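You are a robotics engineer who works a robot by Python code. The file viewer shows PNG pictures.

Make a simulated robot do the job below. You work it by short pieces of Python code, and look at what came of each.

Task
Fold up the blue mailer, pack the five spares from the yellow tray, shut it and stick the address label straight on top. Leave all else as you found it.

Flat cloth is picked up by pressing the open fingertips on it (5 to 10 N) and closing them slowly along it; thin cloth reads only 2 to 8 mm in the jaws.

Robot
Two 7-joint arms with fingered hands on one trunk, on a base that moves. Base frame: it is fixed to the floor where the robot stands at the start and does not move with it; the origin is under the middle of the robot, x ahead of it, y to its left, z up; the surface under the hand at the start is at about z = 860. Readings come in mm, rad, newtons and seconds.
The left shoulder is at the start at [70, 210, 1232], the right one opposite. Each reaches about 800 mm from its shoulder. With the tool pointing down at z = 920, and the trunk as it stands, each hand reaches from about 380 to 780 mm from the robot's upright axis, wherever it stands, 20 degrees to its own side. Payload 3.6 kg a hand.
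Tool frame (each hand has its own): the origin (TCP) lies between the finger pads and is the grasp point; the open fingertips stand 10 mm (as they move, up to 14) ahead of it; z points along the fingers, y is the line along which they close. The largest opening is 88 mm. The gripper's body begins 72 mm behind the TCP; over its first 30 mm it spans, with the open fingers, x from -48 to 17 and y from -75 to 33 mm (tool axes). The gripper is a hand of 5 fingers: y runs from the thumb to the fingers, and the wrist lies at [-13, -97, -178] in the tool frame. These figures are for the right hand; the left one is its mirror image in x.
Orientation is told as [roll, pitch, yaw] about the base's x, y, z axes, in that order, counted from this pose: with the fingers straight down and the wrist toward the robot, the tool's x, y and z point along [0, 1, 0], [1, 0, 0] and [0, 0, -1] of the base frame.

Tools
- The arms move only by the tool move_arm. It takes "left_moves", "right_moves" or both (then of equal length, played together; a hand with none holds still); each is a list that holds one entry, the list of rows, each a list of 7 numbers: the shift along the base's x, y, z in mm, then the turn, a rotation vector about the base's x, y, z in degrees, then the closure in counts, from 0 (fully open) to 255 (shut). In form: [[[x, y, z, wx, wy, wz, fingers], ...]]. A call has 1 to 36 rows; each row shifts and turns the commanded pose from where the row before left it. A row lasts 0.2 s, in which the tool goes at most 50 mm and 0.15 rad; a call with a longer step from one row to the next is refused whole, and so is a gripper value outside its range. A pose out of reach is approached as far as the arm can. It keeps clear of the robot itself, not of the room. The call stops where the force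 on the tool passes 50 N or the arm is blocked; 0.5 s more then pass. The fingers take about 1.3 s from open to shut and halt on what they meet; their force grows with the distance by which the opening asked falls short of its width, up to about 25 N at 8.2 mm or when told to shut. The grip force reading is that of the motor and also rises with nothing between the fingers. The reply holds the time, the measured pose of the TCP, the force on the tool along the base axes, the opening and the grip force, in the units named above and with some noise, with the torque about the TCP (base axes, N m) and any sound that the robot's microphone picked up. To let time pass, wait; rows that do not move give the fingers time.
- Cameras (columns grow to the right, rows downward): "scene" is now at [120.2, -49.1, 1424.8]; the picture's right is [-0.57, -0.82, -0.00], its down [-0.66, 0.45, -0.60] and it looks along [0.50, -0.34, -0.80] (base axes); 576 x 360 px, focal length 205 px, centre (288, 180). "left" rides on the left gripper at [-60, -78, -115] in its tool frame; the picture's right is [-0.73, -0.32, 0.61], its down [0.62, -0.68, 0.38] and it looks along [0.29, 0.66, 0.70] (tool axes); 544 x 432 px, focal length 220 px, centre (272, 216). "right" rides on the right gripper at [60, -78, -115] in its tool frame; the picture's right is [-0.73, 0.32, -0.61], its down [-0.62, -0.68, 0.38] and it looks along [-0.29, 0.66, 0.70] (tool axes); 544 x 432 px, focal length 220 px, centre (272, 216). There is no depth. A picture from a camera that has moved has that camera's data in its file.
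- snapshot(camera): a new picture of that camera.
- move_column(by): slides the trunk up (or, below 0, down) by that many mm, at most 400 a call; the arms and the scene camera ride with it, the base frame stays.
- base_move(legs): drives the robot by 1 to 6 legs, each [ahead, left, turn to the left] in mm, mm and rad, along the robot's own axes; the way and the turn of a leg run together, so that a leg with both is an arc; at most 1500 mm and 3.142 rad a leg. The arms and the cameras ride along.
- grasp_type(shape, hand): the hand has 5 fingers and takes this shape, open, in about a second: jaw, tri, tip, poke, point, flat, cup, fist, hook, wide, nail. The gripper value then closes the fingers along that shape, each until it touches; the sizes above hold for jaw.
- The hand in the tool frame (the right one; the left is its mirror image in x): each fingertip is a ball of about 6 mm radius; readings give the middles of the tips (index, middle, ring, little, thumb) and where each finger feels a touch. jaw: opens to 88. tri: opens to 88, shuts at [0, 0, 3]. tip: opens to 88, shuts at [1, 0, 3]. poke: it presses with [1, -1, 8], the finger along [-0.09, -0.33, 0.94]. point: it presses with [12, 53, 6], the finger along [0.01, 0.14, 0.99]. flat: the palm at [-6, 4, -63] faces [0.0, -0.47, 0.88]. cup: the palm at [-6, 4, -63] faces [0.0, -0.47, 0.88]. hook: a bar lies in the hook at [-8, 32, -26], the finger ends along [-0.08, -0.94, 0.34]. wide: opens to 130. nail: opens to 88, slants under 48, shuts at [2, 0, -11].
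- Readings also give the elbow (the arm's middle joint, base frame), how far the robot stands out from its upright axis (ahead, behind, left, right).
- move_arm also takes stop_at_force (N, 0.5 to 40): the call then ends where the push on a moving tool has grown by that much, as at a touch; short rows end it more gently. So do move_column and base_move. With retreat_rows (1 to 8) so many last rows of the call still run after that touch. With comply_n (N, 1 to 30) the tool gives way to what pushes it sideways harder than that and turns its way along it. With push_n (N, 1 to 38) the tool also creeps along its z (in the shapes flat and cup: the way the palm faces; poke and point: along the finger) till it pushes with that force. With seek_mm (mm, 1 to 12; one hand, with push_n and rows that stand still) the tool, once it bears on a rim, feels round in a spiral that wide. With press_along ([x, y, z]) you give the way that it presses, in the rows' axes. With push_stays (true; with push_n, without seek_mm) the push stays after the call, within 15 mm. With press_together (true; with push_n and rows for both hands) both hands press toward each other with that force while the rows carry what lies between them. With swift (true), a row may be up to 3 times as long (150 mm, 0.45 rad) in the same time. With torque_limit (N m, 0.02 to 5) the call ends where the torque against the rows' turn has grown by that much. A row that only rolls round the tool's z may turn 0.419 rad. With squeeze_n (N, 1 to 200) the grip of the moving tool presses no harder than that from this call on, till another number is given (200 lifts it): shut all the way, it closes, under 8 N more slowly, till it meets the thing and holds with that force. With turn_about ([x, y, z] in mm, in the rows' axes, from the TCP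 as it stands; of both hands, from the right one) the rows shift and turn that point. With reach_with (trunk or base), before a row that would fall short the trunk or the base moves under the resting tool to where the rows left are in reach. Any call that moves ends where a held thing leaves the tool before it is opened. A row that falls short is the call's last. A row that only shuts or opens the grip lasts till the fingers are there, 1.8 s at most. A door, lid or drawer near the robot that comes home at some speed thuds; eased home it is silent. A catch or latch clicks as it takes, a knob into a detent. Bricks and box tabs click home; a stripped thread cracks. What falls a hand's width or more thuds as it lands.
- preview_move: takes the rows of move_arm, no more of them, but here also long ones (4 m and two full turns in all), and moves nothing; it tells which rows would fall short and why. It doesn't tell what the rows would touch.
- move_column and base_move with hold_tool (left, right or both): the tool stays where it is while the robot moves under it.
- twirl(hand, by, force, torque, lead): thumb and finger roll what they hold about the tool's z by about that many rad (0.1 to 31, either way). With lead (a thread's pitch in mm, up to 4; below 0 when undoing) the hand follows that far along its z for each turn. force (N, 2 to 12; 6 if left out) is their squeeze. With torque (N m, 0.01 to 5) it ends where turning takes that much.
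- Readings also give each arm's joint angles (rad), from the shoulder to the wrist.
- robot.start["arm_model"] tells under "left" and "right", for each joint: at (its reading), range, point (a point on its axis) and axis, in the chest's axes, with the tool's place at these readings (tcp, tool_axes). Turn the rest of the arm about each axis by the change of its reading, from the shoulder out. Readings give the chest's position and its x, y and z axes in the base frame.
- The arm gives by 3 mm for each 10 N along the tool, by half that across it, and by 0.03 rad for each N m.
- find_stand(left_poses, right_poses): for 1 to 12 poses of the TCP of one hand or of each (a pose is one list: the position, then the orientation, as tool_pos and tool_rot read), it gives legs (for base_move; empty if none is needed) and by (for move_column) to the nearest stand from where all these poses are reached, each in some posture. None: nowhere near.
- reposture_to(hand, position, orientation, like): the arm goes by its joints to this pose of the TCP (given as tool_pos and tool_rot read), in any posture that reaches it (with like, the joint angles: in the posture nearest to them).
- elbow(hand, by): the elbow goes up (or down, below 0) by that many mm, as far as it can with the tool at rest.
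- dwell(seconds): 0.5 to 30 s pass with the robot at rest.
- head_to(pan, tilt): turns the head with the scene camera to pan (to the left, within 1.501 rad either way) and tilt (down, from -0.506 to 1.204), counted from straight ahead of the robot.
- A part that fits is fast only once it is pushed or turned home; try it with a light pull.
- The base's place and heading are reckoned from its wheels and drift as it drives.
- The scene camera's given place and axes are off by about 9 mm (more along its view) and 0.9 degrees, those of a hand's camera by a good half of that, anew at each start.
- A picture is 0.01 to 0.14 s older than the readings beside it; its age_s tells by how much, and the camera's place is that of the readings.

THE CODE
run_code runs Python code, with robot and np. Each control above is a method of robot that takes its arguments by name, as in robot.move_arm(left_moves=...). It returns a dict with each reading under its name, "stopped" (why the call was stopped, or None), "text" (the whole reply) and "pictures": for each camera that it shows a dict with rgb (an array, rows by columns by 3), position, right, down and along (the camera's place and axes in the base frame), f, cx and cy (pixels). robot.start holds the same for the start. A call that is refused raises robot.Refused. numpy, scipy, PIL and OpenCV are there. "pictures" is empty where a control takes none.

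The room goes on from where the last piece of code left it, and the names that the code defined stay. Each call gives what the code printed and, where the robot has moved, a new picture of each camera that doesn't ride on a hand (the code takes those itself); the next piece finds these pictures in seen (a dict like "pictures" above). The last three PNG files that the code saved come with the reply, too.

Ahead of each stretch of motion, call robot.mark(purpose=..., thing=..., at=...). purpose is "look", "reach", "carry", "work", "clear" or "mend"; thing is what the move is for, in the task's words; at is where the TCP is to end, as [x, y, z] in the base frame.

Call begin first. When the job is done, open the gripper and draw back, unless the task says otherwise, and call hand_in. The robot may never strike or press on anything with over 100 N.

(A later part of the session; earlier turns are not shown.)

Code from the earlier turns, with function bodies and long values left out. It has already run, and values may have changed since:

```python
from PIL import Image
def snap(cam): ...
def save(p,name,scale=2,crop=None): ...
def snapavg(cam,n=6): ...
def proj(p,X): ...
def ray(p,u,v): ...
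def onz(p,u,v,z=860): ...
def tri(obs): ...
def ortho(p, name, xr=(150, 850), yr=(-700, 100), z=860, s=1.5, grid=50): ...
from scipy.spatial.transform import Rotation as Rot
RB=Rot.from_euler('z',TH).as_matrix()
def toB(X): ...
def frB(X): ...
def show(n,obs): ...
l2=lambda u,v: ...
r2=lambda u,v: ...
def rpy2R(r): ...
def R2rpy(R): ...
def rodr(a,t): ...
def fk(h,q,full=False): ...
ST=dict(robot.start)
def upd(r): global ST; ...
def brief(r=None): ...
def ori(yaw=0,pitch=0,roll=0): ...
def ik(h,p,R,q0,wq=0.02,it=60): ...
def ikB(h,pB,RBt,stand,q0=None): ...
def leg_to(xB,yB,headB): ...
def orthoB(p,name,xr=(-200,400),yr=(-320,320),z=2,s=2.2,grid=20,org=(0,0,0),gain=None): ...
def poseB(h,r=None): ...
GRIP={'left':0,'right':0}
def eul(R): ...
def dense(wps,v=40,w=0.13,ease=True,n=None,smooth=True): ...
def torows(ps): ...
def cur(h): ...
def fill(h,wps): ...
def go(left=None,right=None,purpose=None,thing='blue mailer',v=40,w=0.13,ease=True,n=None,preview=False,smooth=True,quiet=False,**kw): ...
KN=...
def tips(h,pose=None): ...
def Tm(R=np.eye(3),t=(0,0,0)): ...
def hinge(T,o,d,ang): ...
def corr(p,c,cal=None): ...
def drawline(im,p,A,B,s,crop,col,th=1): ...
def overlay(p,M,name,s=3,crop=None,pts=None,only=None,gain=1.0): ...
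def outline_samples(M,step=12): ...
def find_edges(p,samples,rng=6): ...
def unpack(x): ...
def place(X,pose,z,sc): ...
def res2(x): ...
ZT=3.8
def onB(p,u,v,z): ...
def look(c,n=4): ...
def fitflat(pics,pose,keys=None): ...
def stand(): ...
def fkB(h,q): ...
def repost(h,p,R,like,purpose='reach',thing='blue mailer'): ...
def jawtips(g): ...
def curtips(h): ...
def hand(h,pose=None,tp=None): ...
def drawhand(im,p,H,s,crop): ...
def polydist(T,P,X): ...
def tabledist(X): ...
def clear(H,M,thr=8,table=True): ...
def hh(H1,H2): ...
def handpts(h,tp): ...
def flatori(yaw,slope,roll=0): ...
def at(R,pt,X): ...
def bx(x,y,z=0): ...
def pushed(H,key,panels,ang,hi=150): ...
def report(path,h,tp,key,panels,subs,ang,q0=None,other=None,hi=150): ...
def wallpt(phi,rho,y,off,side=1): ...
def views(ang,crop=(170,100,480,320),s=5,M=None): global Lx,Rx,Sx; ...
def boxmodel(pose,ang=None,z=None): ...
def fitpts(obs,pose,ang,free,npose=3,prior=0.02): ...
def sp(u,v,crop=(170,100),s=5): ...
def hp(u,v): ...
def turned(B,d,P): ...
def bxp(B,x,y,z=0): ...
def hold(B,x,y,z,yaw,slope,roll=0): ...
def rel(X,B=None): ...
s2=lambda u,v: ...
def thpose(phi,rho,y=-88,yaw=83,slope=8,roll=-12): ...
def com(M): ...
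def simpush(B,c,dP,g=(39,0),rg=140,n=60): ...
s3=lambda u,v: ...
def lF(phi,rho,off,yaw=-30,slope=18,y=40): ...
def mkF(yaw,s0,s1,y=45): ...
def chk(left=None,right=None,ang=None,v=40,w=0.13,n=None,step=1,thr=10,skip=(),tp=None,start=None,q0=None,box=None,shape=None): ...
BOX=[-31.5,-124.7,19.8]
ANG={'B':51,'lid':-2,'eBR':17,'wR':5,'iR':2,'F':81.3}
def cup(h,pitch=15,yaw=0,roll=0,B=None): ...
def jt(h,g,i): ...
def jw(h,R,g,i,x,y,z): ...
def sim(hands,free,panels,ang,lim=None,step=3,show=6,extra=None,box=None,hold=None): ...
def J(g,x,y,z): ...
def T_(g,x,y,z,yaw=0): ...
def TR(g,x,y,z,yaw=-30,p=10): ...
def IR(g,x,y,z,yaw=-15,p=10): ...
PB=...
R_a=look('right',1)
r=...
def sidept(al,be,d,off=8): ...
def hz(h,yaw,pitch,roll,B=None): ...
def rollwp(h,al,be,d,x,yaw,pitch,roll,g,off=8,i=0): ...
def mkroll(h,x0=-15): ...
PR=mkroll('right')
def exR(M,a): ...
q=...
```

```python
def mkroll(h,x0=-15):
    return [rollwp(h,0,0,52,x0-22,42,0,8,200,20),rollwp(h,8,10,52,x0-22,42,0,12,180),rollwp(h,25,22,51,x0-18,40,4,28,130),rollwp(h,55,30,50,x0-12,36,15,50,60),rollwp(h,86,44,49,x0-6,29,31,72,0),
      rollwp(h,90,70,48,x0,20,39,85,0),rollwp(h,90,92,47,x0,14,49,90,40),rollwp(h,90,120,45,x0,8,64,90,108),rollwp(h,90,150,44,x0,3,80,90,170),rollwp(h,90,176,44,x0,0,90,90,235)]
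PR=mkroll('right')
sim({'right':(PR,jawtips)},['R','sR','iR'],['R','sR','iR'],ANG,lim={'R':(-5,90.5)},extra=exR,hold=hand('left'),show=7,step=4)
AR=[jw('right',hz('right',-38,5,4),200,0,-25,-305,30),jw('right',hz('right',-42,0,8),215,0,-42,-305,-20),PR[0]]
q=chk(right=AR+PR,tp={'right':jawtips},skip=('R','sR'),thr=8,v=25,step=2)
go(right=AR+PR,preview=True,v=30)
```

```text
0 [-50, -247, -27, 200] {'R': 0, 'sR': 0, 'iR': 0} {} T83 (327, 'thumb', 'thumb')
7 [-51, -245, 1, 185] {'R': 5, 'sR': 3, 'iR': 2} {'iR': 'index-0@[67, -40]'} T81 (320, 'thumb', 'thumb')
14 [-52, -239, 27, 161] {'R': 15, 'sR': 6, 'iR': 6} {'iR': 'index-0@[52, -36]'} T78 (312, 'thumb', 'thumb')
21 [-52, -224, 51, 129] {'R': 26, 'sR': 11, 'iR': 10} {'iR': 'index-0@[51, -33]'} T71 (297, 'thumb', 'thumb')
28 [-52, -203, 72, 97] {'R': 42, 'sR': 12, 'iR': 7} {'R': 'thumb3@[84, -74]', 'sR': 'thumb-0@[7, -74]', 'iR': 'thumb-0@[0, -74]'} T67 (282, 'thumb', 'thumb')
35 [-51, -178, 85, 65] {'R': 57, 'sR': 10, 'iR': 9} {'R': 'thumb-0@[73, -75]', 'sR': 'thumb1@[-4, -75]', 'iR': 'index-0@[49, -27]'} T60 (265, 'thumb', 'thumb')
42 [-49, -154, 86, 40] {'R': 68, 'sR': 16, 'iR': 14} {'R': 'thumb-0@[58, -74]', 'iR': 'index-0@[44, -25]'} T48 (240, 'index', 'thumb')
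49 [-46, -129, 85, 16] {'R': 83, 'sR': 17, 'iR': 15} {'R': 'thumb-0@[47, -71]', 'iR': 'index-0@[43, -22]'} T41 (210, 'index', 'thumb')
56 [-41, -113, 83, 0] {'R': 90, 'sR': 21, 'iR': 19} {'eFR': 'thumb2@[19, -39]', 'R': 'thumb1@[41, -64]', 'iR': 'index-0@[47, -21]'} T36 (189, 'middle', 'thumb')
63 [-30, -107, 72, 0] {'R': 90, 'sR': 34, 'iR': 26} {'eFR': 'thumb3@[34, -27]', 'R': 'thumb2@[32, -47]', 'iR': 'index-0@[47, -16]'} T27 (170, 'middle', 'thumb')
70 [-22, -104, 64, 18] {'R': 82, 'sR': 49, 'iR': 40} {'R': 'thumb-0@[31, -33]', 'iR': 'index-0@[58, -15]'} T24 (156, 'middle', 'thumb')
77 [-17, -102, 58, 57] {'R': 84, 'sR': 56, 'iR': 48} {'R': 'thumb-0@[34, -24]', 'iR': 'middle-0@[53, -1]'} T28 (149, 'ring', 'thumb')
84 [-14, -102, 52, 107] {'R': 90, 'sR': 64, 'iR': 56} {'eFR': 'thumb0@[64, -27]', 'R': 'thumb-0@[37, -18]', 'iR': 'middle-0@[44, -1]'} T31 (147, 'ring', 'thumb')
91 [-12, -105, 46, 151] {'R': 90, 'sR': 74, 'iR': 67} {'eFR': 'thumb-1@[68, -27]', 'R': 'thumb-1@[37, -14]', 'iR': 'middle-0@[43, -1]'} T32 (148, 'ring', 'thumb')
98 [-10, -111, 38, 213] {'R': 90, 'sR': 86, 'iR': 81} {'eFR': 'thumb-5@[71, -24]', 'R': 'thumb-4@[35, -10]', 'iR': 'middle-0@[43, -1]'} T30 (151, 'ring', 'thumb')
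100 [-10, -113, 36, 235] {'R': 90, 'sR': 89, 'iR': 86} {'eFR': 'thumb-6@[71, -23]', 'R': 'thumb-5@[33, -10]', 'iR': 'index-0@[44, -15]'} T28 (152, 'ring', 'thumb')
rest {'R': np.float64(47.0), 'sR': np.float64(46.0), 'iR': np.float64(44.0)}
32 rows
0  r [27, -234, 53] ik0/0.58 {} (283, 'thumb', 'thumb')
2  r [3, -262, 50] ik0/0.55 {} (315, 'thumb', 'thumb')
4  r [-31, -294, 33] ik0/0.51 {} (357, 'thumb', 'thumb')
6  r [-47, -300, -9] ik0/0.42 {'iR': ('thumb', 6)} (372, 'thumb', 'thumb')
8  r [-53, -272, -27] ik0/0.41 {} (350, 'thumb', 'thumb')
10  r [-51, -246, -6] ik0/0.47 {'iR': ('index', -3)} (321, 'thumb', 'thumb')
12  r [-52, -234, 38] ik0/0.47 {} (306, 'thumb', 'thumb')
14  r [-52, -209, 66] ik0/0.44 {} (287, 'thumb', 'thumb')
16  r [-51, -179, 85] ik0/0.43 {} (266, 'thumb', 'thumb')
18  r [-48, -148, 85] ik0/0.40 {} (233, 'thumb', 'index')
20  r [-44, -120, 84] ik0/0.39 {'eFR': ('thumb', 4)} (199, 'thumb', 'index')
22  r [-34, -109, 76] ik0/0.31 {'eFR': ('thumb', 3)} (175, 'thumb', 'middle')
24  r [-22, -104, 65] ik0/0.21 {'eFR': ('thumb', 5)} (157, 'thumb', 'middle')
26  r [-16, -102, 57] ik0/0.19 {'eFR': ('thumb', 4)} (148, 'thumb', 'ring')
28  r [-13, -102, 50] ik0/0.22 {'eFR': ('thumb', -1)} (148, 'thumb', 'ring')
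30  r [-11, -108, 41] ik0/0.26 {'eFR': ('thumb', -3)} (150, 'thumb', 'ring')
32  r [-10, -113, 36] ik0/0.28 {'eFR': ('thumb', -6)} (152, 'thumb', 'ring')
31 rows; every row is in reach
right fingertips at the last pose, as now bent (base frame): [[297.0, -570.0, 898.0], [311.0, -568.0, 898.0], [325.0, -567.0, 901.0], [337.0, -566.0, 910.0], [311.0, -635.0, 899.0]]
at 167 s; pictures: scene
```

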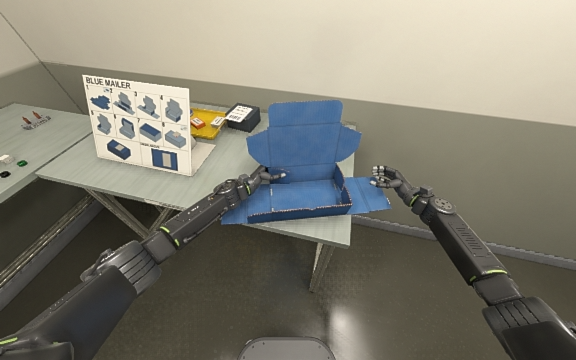

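```python
def mkroll(h,x0=-15):
    return [rollwp(h,0,0,52,x0-12,40,0,8,200,20),rollwp(h,8,10,52,x0-10,40,0,12,185),rollwp(h,25,22,51,x0-3,37,4,30,140),rollwp(h,55,30,50,x0+3,33,15,52,65),rollwp(h,86,44,49,x0+4,27,31,74,0),
      rollwp(h,90,70,48,x0+2,20,39,85,0),rollwp(h,90,92,47,x0,14,49,90,40),rollwp(h,90,120,45,x0,8,64,90,105),rollwp(h,90,150,44,x0,3,80,90,165),rollwp(h,90,176,44,x0,0,90,90,228)]
PR=mkroll('right')
AR=[jw('right',hz('right',-36,5,4),200,0,-12,-305,32),jw('right',hz('right',-40,0,8),215,0,-30,-308,-20),PR[0]]
r=go(right=AR,purpose='reach',v=32)
r=go(right=PR[1:6],purpose='work',v=20,w=0.1)
print(rel(tips('right')).round(0),r.get('right_touch'))
views({**ANG,'R':90,'sR':35,'iR':35})
```

```text
t 169.2 stopped None
left B [ 18.5 -29.3  49.6] rot [-1.4e+00  1.0e-03  1.3e-01] F [ 2.2  3.5 13.2] gap 5.3 gf 22.3 q [ 0.68  0.4  -0.98  1.11 -0.44  0.27  2.66]
right B [  14.1 -370.6  -21.2] rot [ 1.571 -0.134 -0.571] F [-0.3 -0.3 -0.3] gap 19.7 gf 0.0 q [ 0.1   0.32  0.19  1.01  2.41 -0.82 -0.74]
 err right [-0.8  0.4  2.1] [ 0.1  0.3 -0.2]
['left_still pressing with: 13', 'left_touch: [[-4.6, 3.4, 3.0], [9.4, 0.8, 2.1], [22.6, 0.3, 0.3], -, [0.1, -7.9, 1.9]]', "right joints allow a turn about the tool's z of: [2.269, -0.349]"]
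t 173.7 stopped None
left B [ 19.6 -29.6  50.7] rot [-1.4e+00  1.0e-03  1.3e-01] F [ 2.2  2.9 12.5] gap 5.3 gf 21.8 q [ 0.68  0.41 -0.98  1.12 -0.44  0.27  2.66]
right B [ -16.7 -230.5   71.6] rot [ 0.114 -0.886  1.214] F [ 1.2 -0.3  2.8] gap 79.9 gf 0.0 q [ 0.46  0.52 -0.27  1.16  2.12 -1.27 -1.52]
 err right [ 1.1  1.4 -0.2] [0.1 0.2 0.3]
['left_still pressing with: 13', 'left_touch: [[-5.6, 3.0, 3.0], [10.3, 0.9, 1.8], [23.8, -0.1, -0.5], -, [-0.5, -8.1, 1.7]]', 'right_touch: [[5.9, 43.0, 6.8], -, -, -, -]', "right joints allow a turn about the tool's z of: [0.873, -0.349]"]
[[ -12.  -75.  101.]
 [   2.  -78.  104.]
 [  14.  -85.  106.]
 [  21. -104.  112.]
 [ -37. -132.   29.]] [[5.9, 43.0, 6.8], None, None, None, None]
at 175 s; pictures: scene, a.png, b.png, c.png
```

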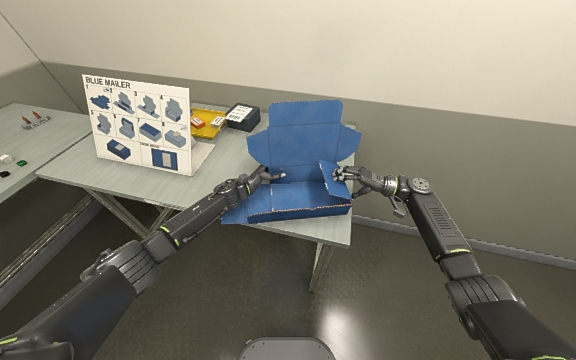

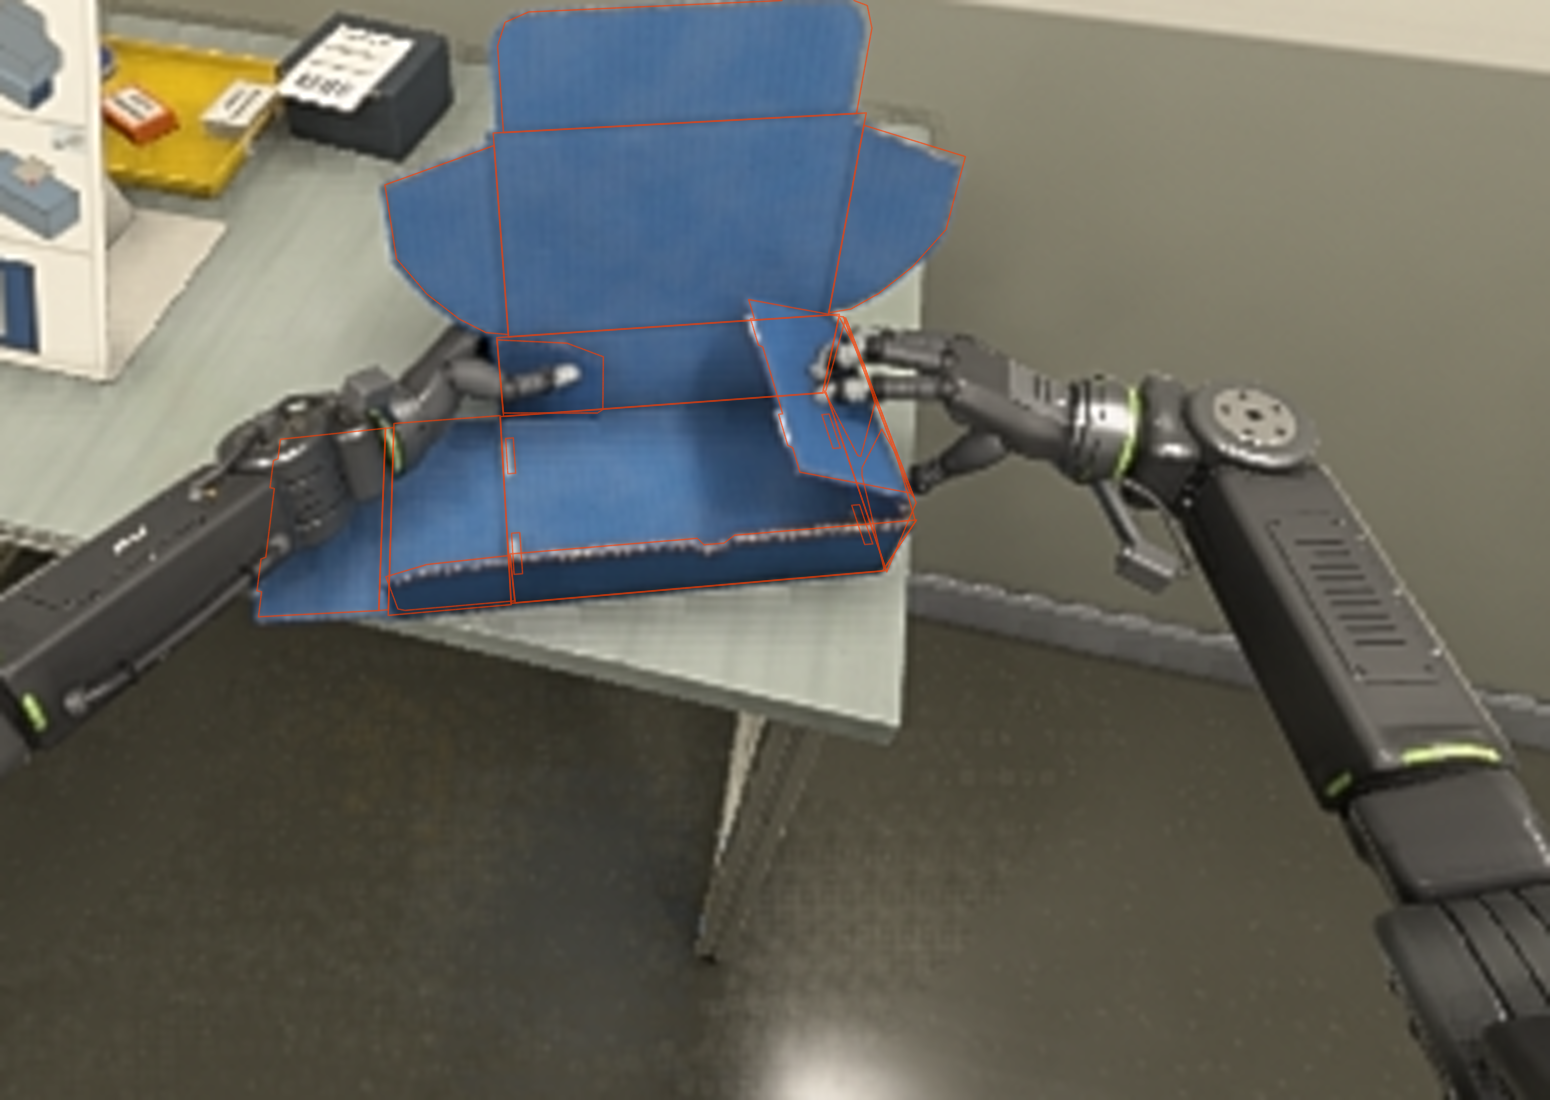

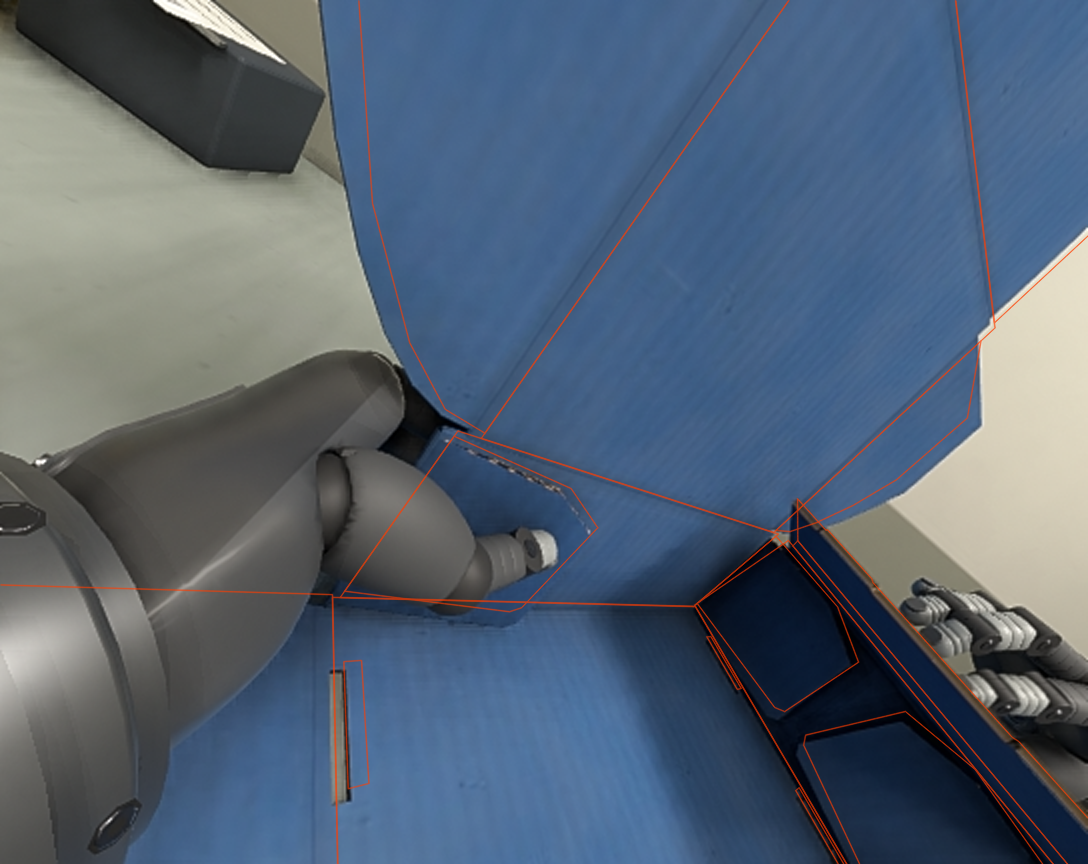

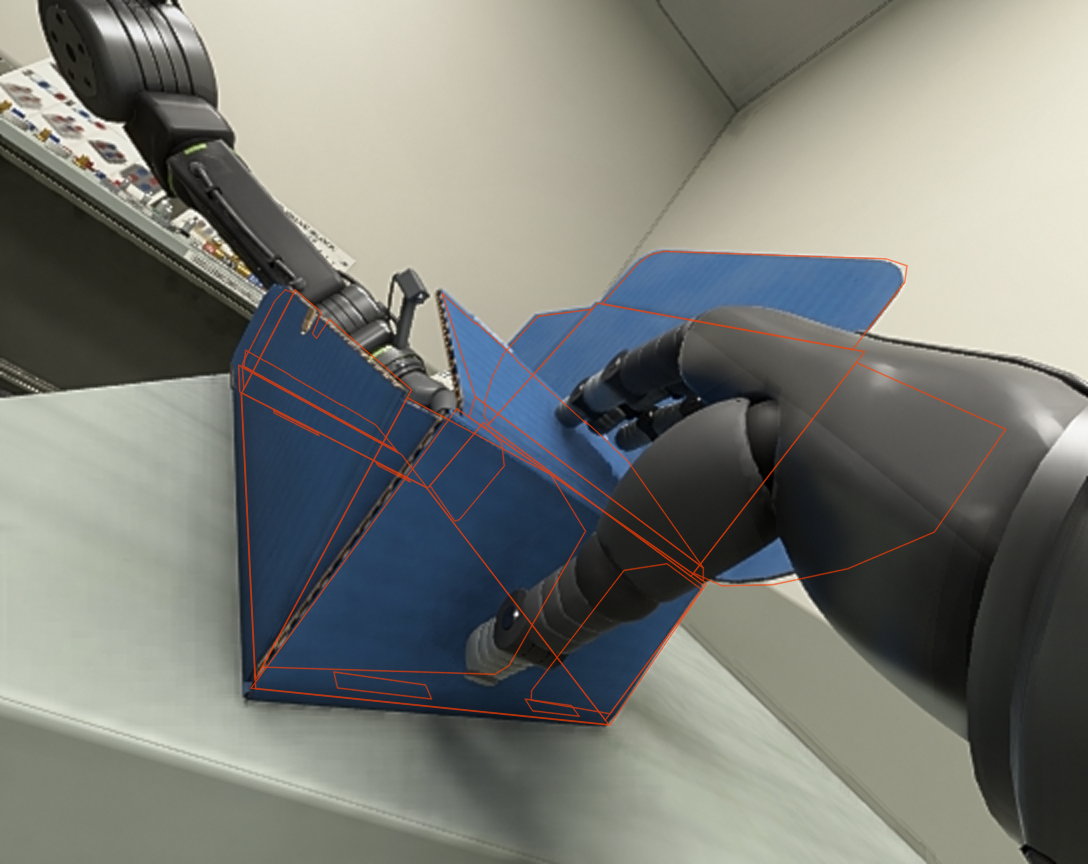

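```python
r=go(right=PR[6:],purpose='work',v=12,w=0.08)
print(rel(tips('right')).round(0),r.get('right_touch'),r.get('sound'))
views({**ANG,'R':90,'sR':87,'iR':87})
```

```text
t 178.3 stopped None
left B [ 19.6 -29.6  50.6] rot [-1.4e+00  1.0e-03  1.3e-01] F [ 0.5  0.8 12.4] gap 5.3 gf 22.0 q [ 0.68  0.41 -0.98  1.12 -0.44  0.27  2.66]
right B [  -1.3 -237.7   39.7] rot [-3.00e-03  1.00e-03  1.71e+00] F [-0.5  3.2  0.9] gap 55.8 gf 4.8 q [ 1.11  0.64 -1.24  1.1   1.86 -1.28 -1.4 ]
 err right [ 1.  -2.3 -0.1] [ 0.  -0.2  0.5]
['left_still pressing with: 13', 'left_touch: [[-5.2, 3.6, 2.9], [10.1, 1.2, 0.7], [22.9, -0.6, -0.2], -, [0.0, -8.0, 2.3]]', 'right_touch: [[5.4, 32.4, 6.1], -, -, -, -]', "right joints allow a turn about the tool's z of: [3.491, -0.349]"]
[[ -15.  -80.   31.]
 [  -1.  -79.   32.]
 [  12.  -74.   36.]
 [  26.  -82.   45.]
 [ -10. -145.   32.]] [[5.4, 32.4, 6.1], None, None, None, None] None
at 179 s; pictures: scene, a.png, b.png, c.png
```

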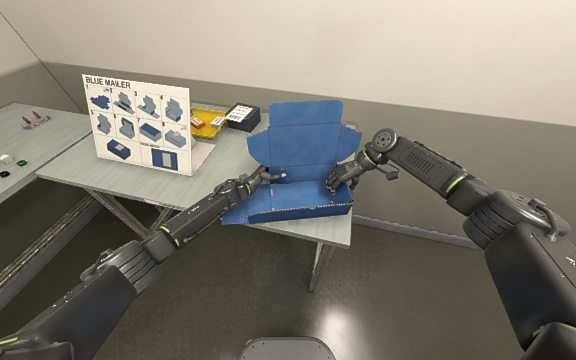

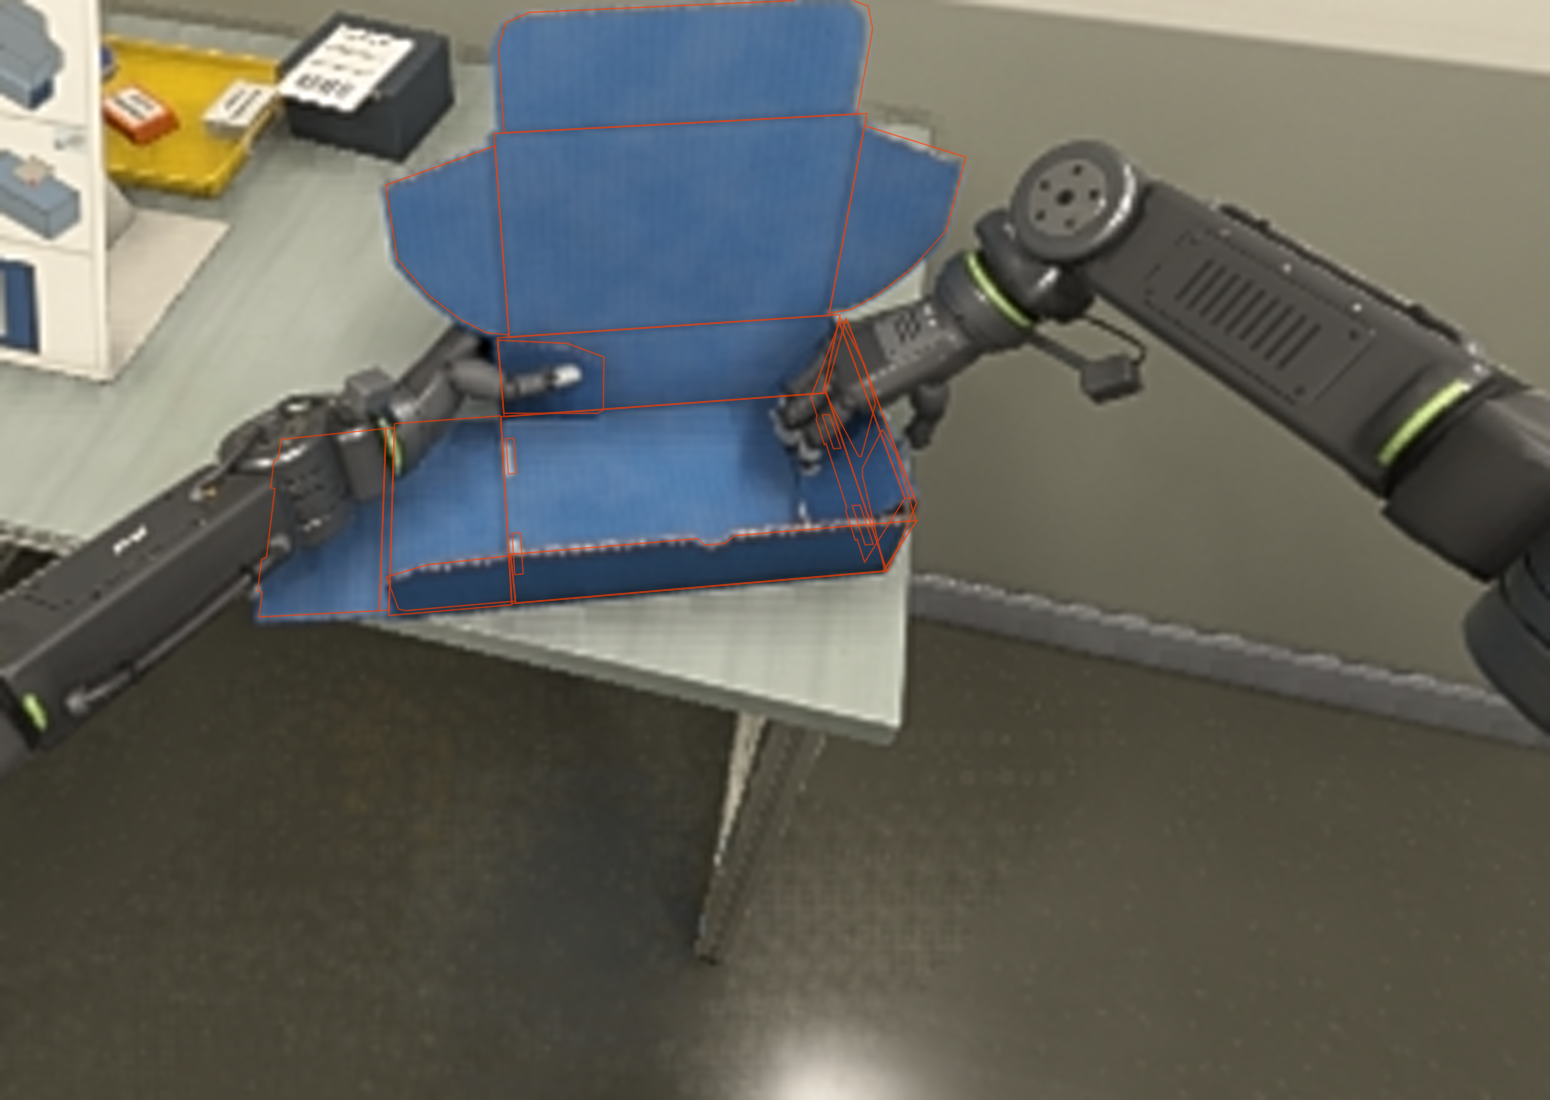

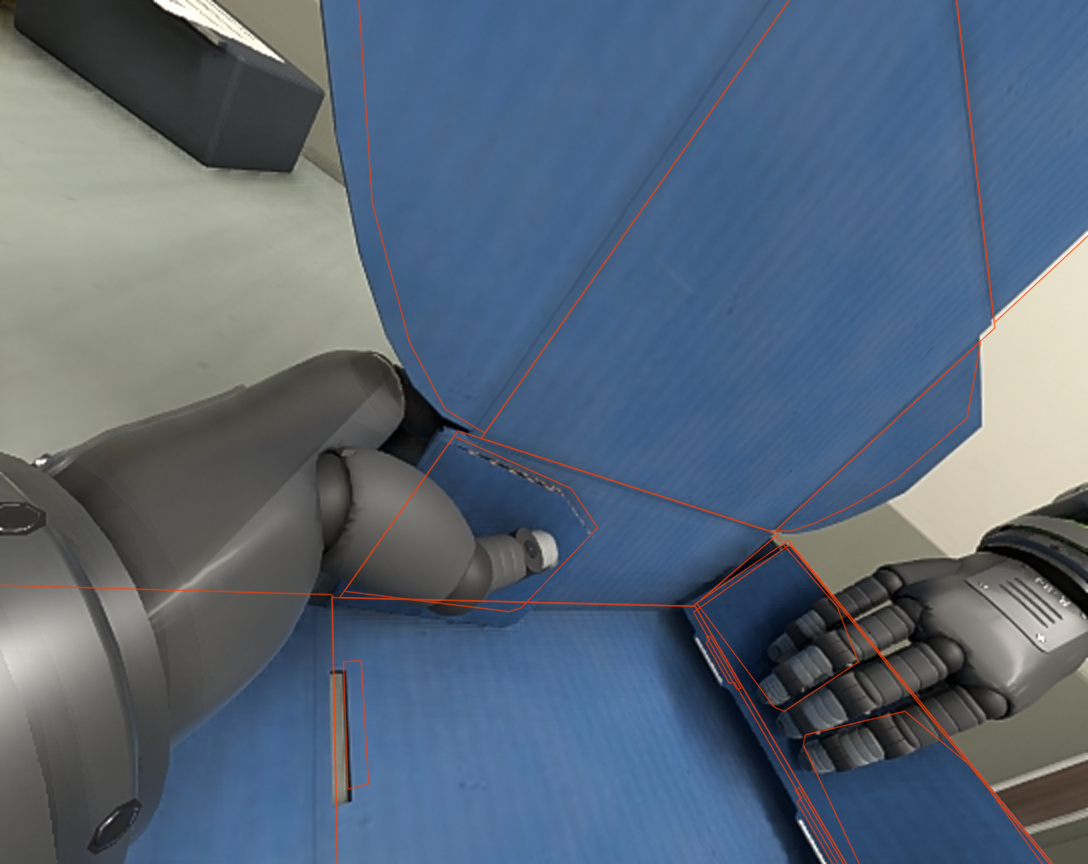

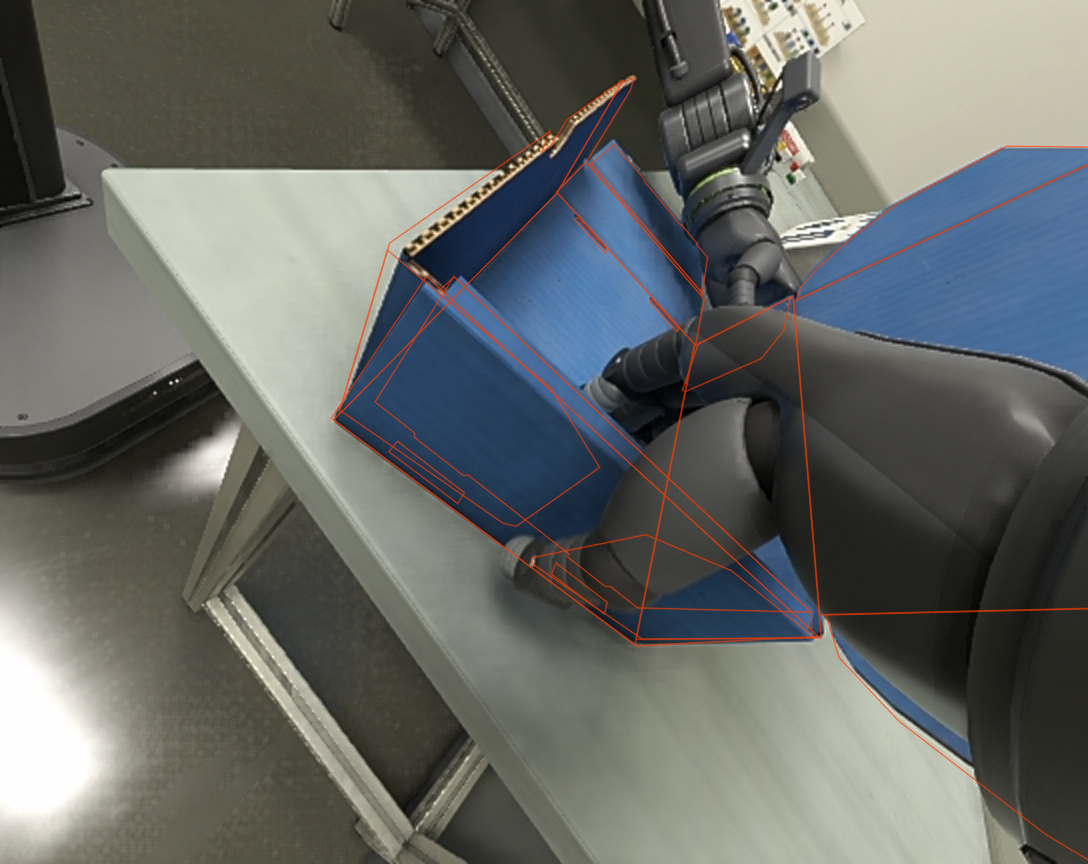

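```python
robot.mark(purpose='work',thing='blue mailer',at=[float(x) for x in frB(poseB('right')[0])])
d=RB@(bx(0,-1.5,0)-bx(0,0,0))
r=upd(robot.move_arm(right_moves=[[[float(d[0]),float(d[1]),0,0,0,0,255]]*2+[[0,0,0,0,0,0,255]]*6]));GRIP['right']=255;brief(r)
print(rel(tips('right')).round(0));print([l for l in r['text'].split('\n') if not any(l.startswith(k) for k in KN)])
views({**ANG,'R':90,'sR':90,'iR':90})
```

```text
t 181.0 stopped None
left B [ 17.6 -30.6  50.4] rot [-1.398e+00 -1.000e-03  1.280e-01] F [ 0.9  1.  13.3] gap 4.9 gf 21.7 q [ 0.68  0.41 -0.99  1.12 -0.44  0.27  2.66]
right B [  -0.6 -237.1   37.9] rot [-0.003  0.006  1.71 ] F [-0.7  3.3  1.3] gap 37.2 gf 5.6 q [ 1.15  0.65 -1.32  1.1   1.92 -1.25 -1.41]
[[ -15.  -90.   31.]
 [   0.  -88.   32.]
 [  13.  -74.   34.]
 [  27.  -92.   44.]
 [ -10. -133.   33.]]
['left_mean force: [0.86, 0.11, 12.96]', 'left_still pressing with: 13', 'left_touch: [[-4.1, 3.4, 3.2], [9.5, 0.0, 1.5], [22.8, -0.7, 0.1], -, [-0.2, -7.7, 3.1]]', 'right_mean force: [-0.4, 4.1, 0.68]', 'right_touch: [[4.6, 23.5, 4.9], [-9.1, 23.4, 4.7], -, -, -]', "right joints allow a turn about the tool's z of: [3.491, -0.349]"]
at 182 s; pictures: scene, a.png, b.png, c.png
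```

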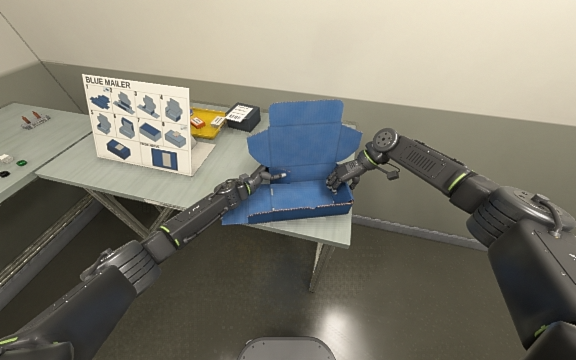

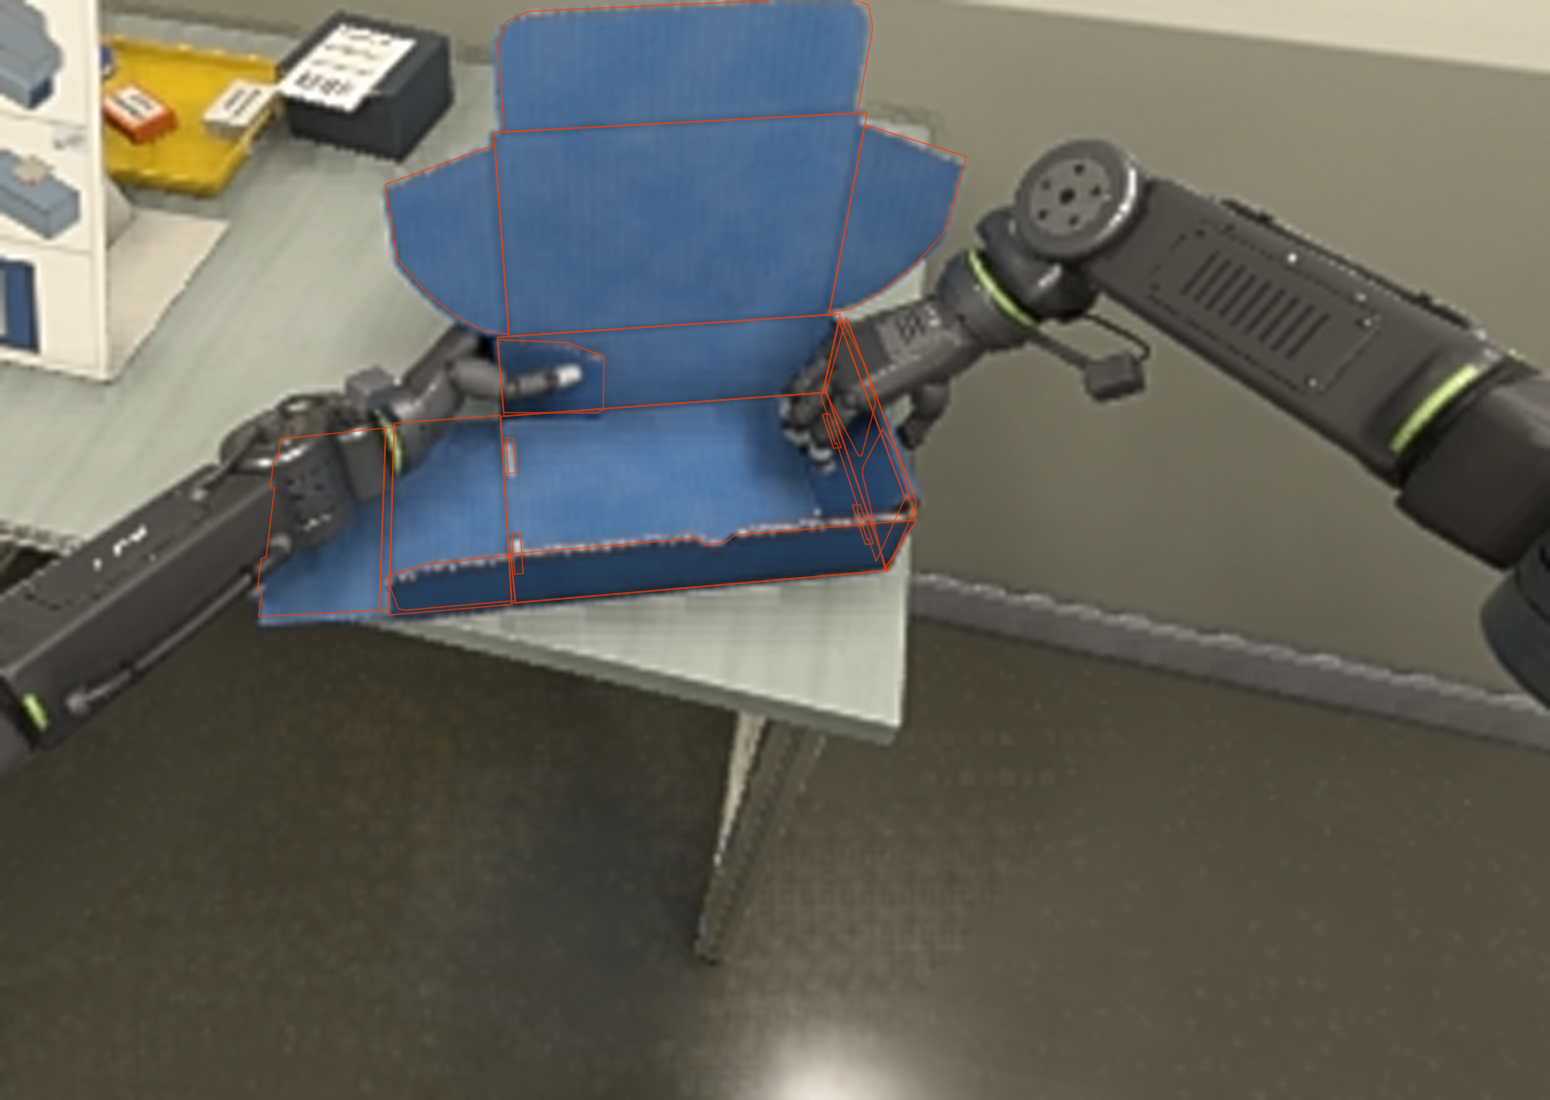

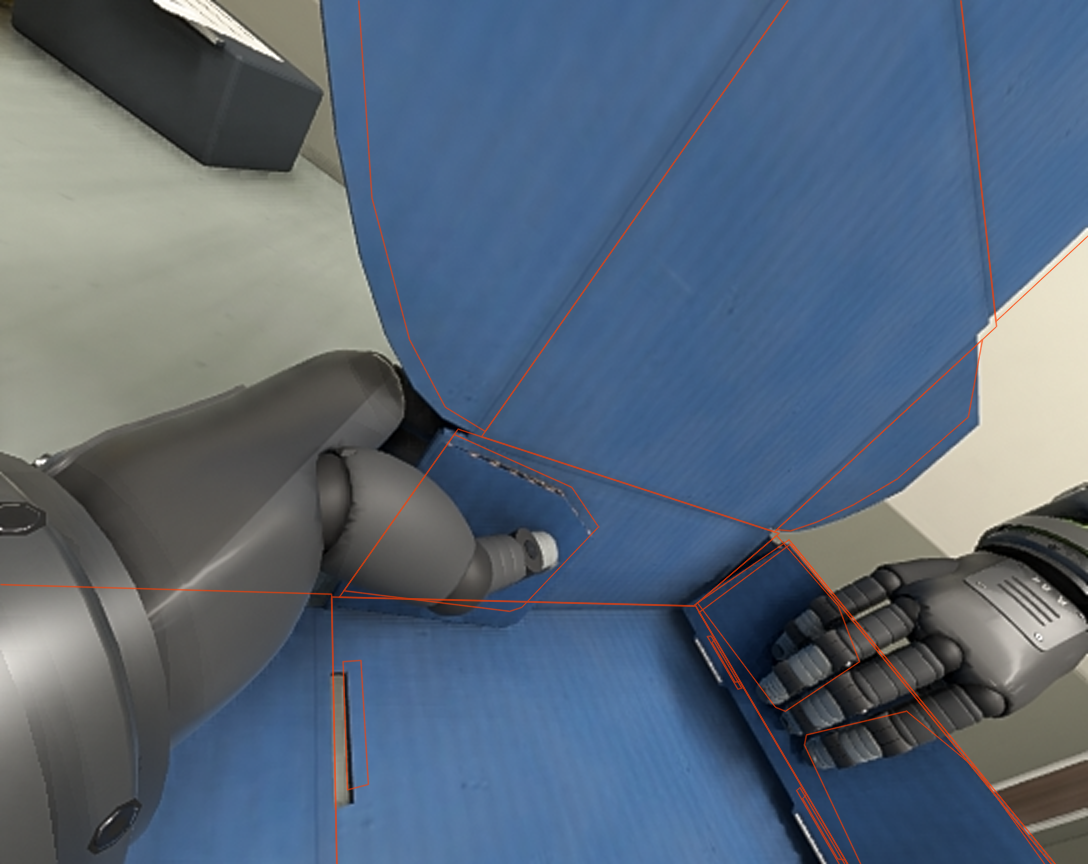

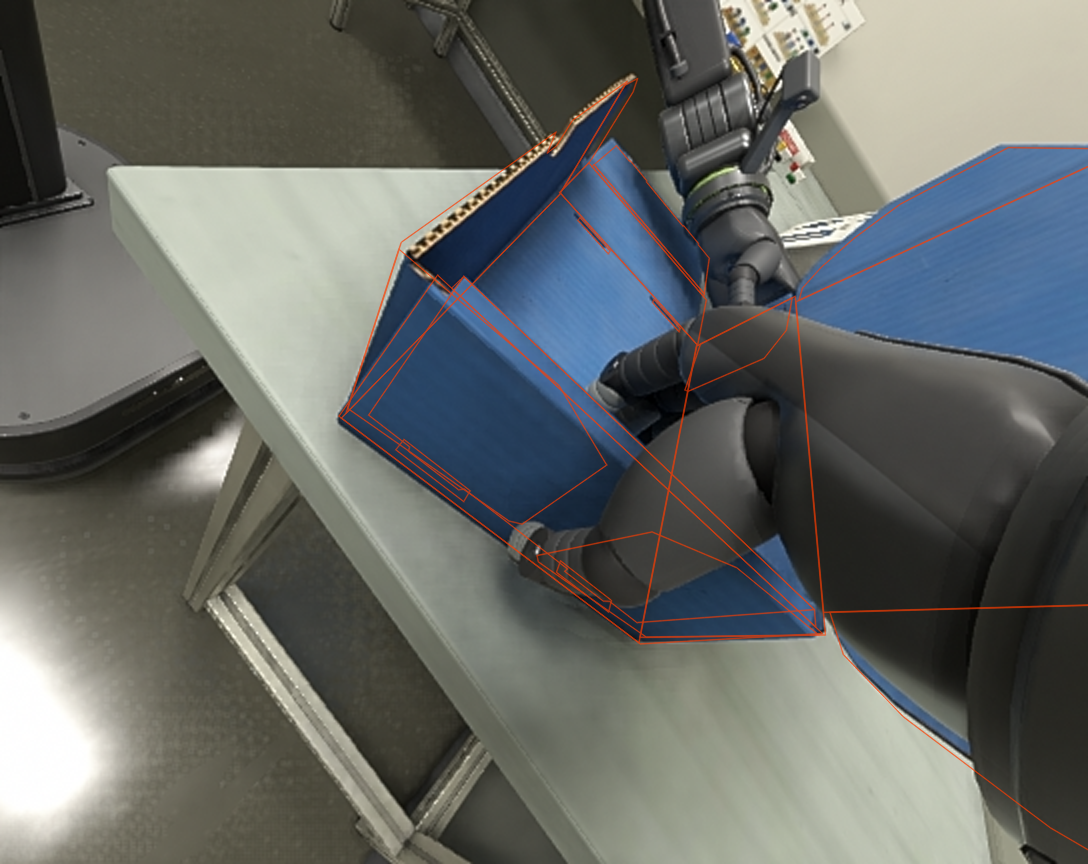

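```python
def ex(r): print([l for l in r['text'].split('\n') if not any(l.startswith(k) for k in KN)])
r=upd(robot.dwell(seconds=2.5));brief(r);ex(r)
print(rel(tips('right')).round(0))
views({**ANG,'R':90,'sR':90,'iR':90})
```

```text
t 186.5 stopped None
left B [ 17.3 -30.7  50.1] rot [-1.398e+00 -1.000e-03  1.300e-01] F [ 0.4  0.3 12. ] gap 5.0 gf 22.2 q [ 0.68  0.41 -0.99  1.12 -0.44  0.26  2.66]
right B [  -0.5 -237.1   37.6] rot [-0.003  0.006  1.71 ] F [-0.5  3.6  0.6] gap 36.0 gf 5.0 q [ 1.15  0.65 -1.32  1.1   1.92 -1.25 -1.41]
['left_mean force: [0.71, 0.05, 12.77]', 'left_still pressing with: 13', 'left_touch: [[-5.5, 3.6, 2.9], [8.3, 0.6, 1.0], [23.2, -0.7, 0.3], -, [-0.4, -8.1, 2.9]]', 'right_mean force: [0.05, 3.97, 0.38]', 'right_touch: [[4.3, 22.2, 4.5], [-9.1, 21.8, 5.1], -, -, -]']
[[ -14.  -90.   31.]
 [  -1.  -89.   30.]
 [  13.  -74.   34.]
 [  26.  -94.   43.]
 [ -10. -133.   33.]]
at 187 s; pictures: scene, a.png, b.png, c.png
```

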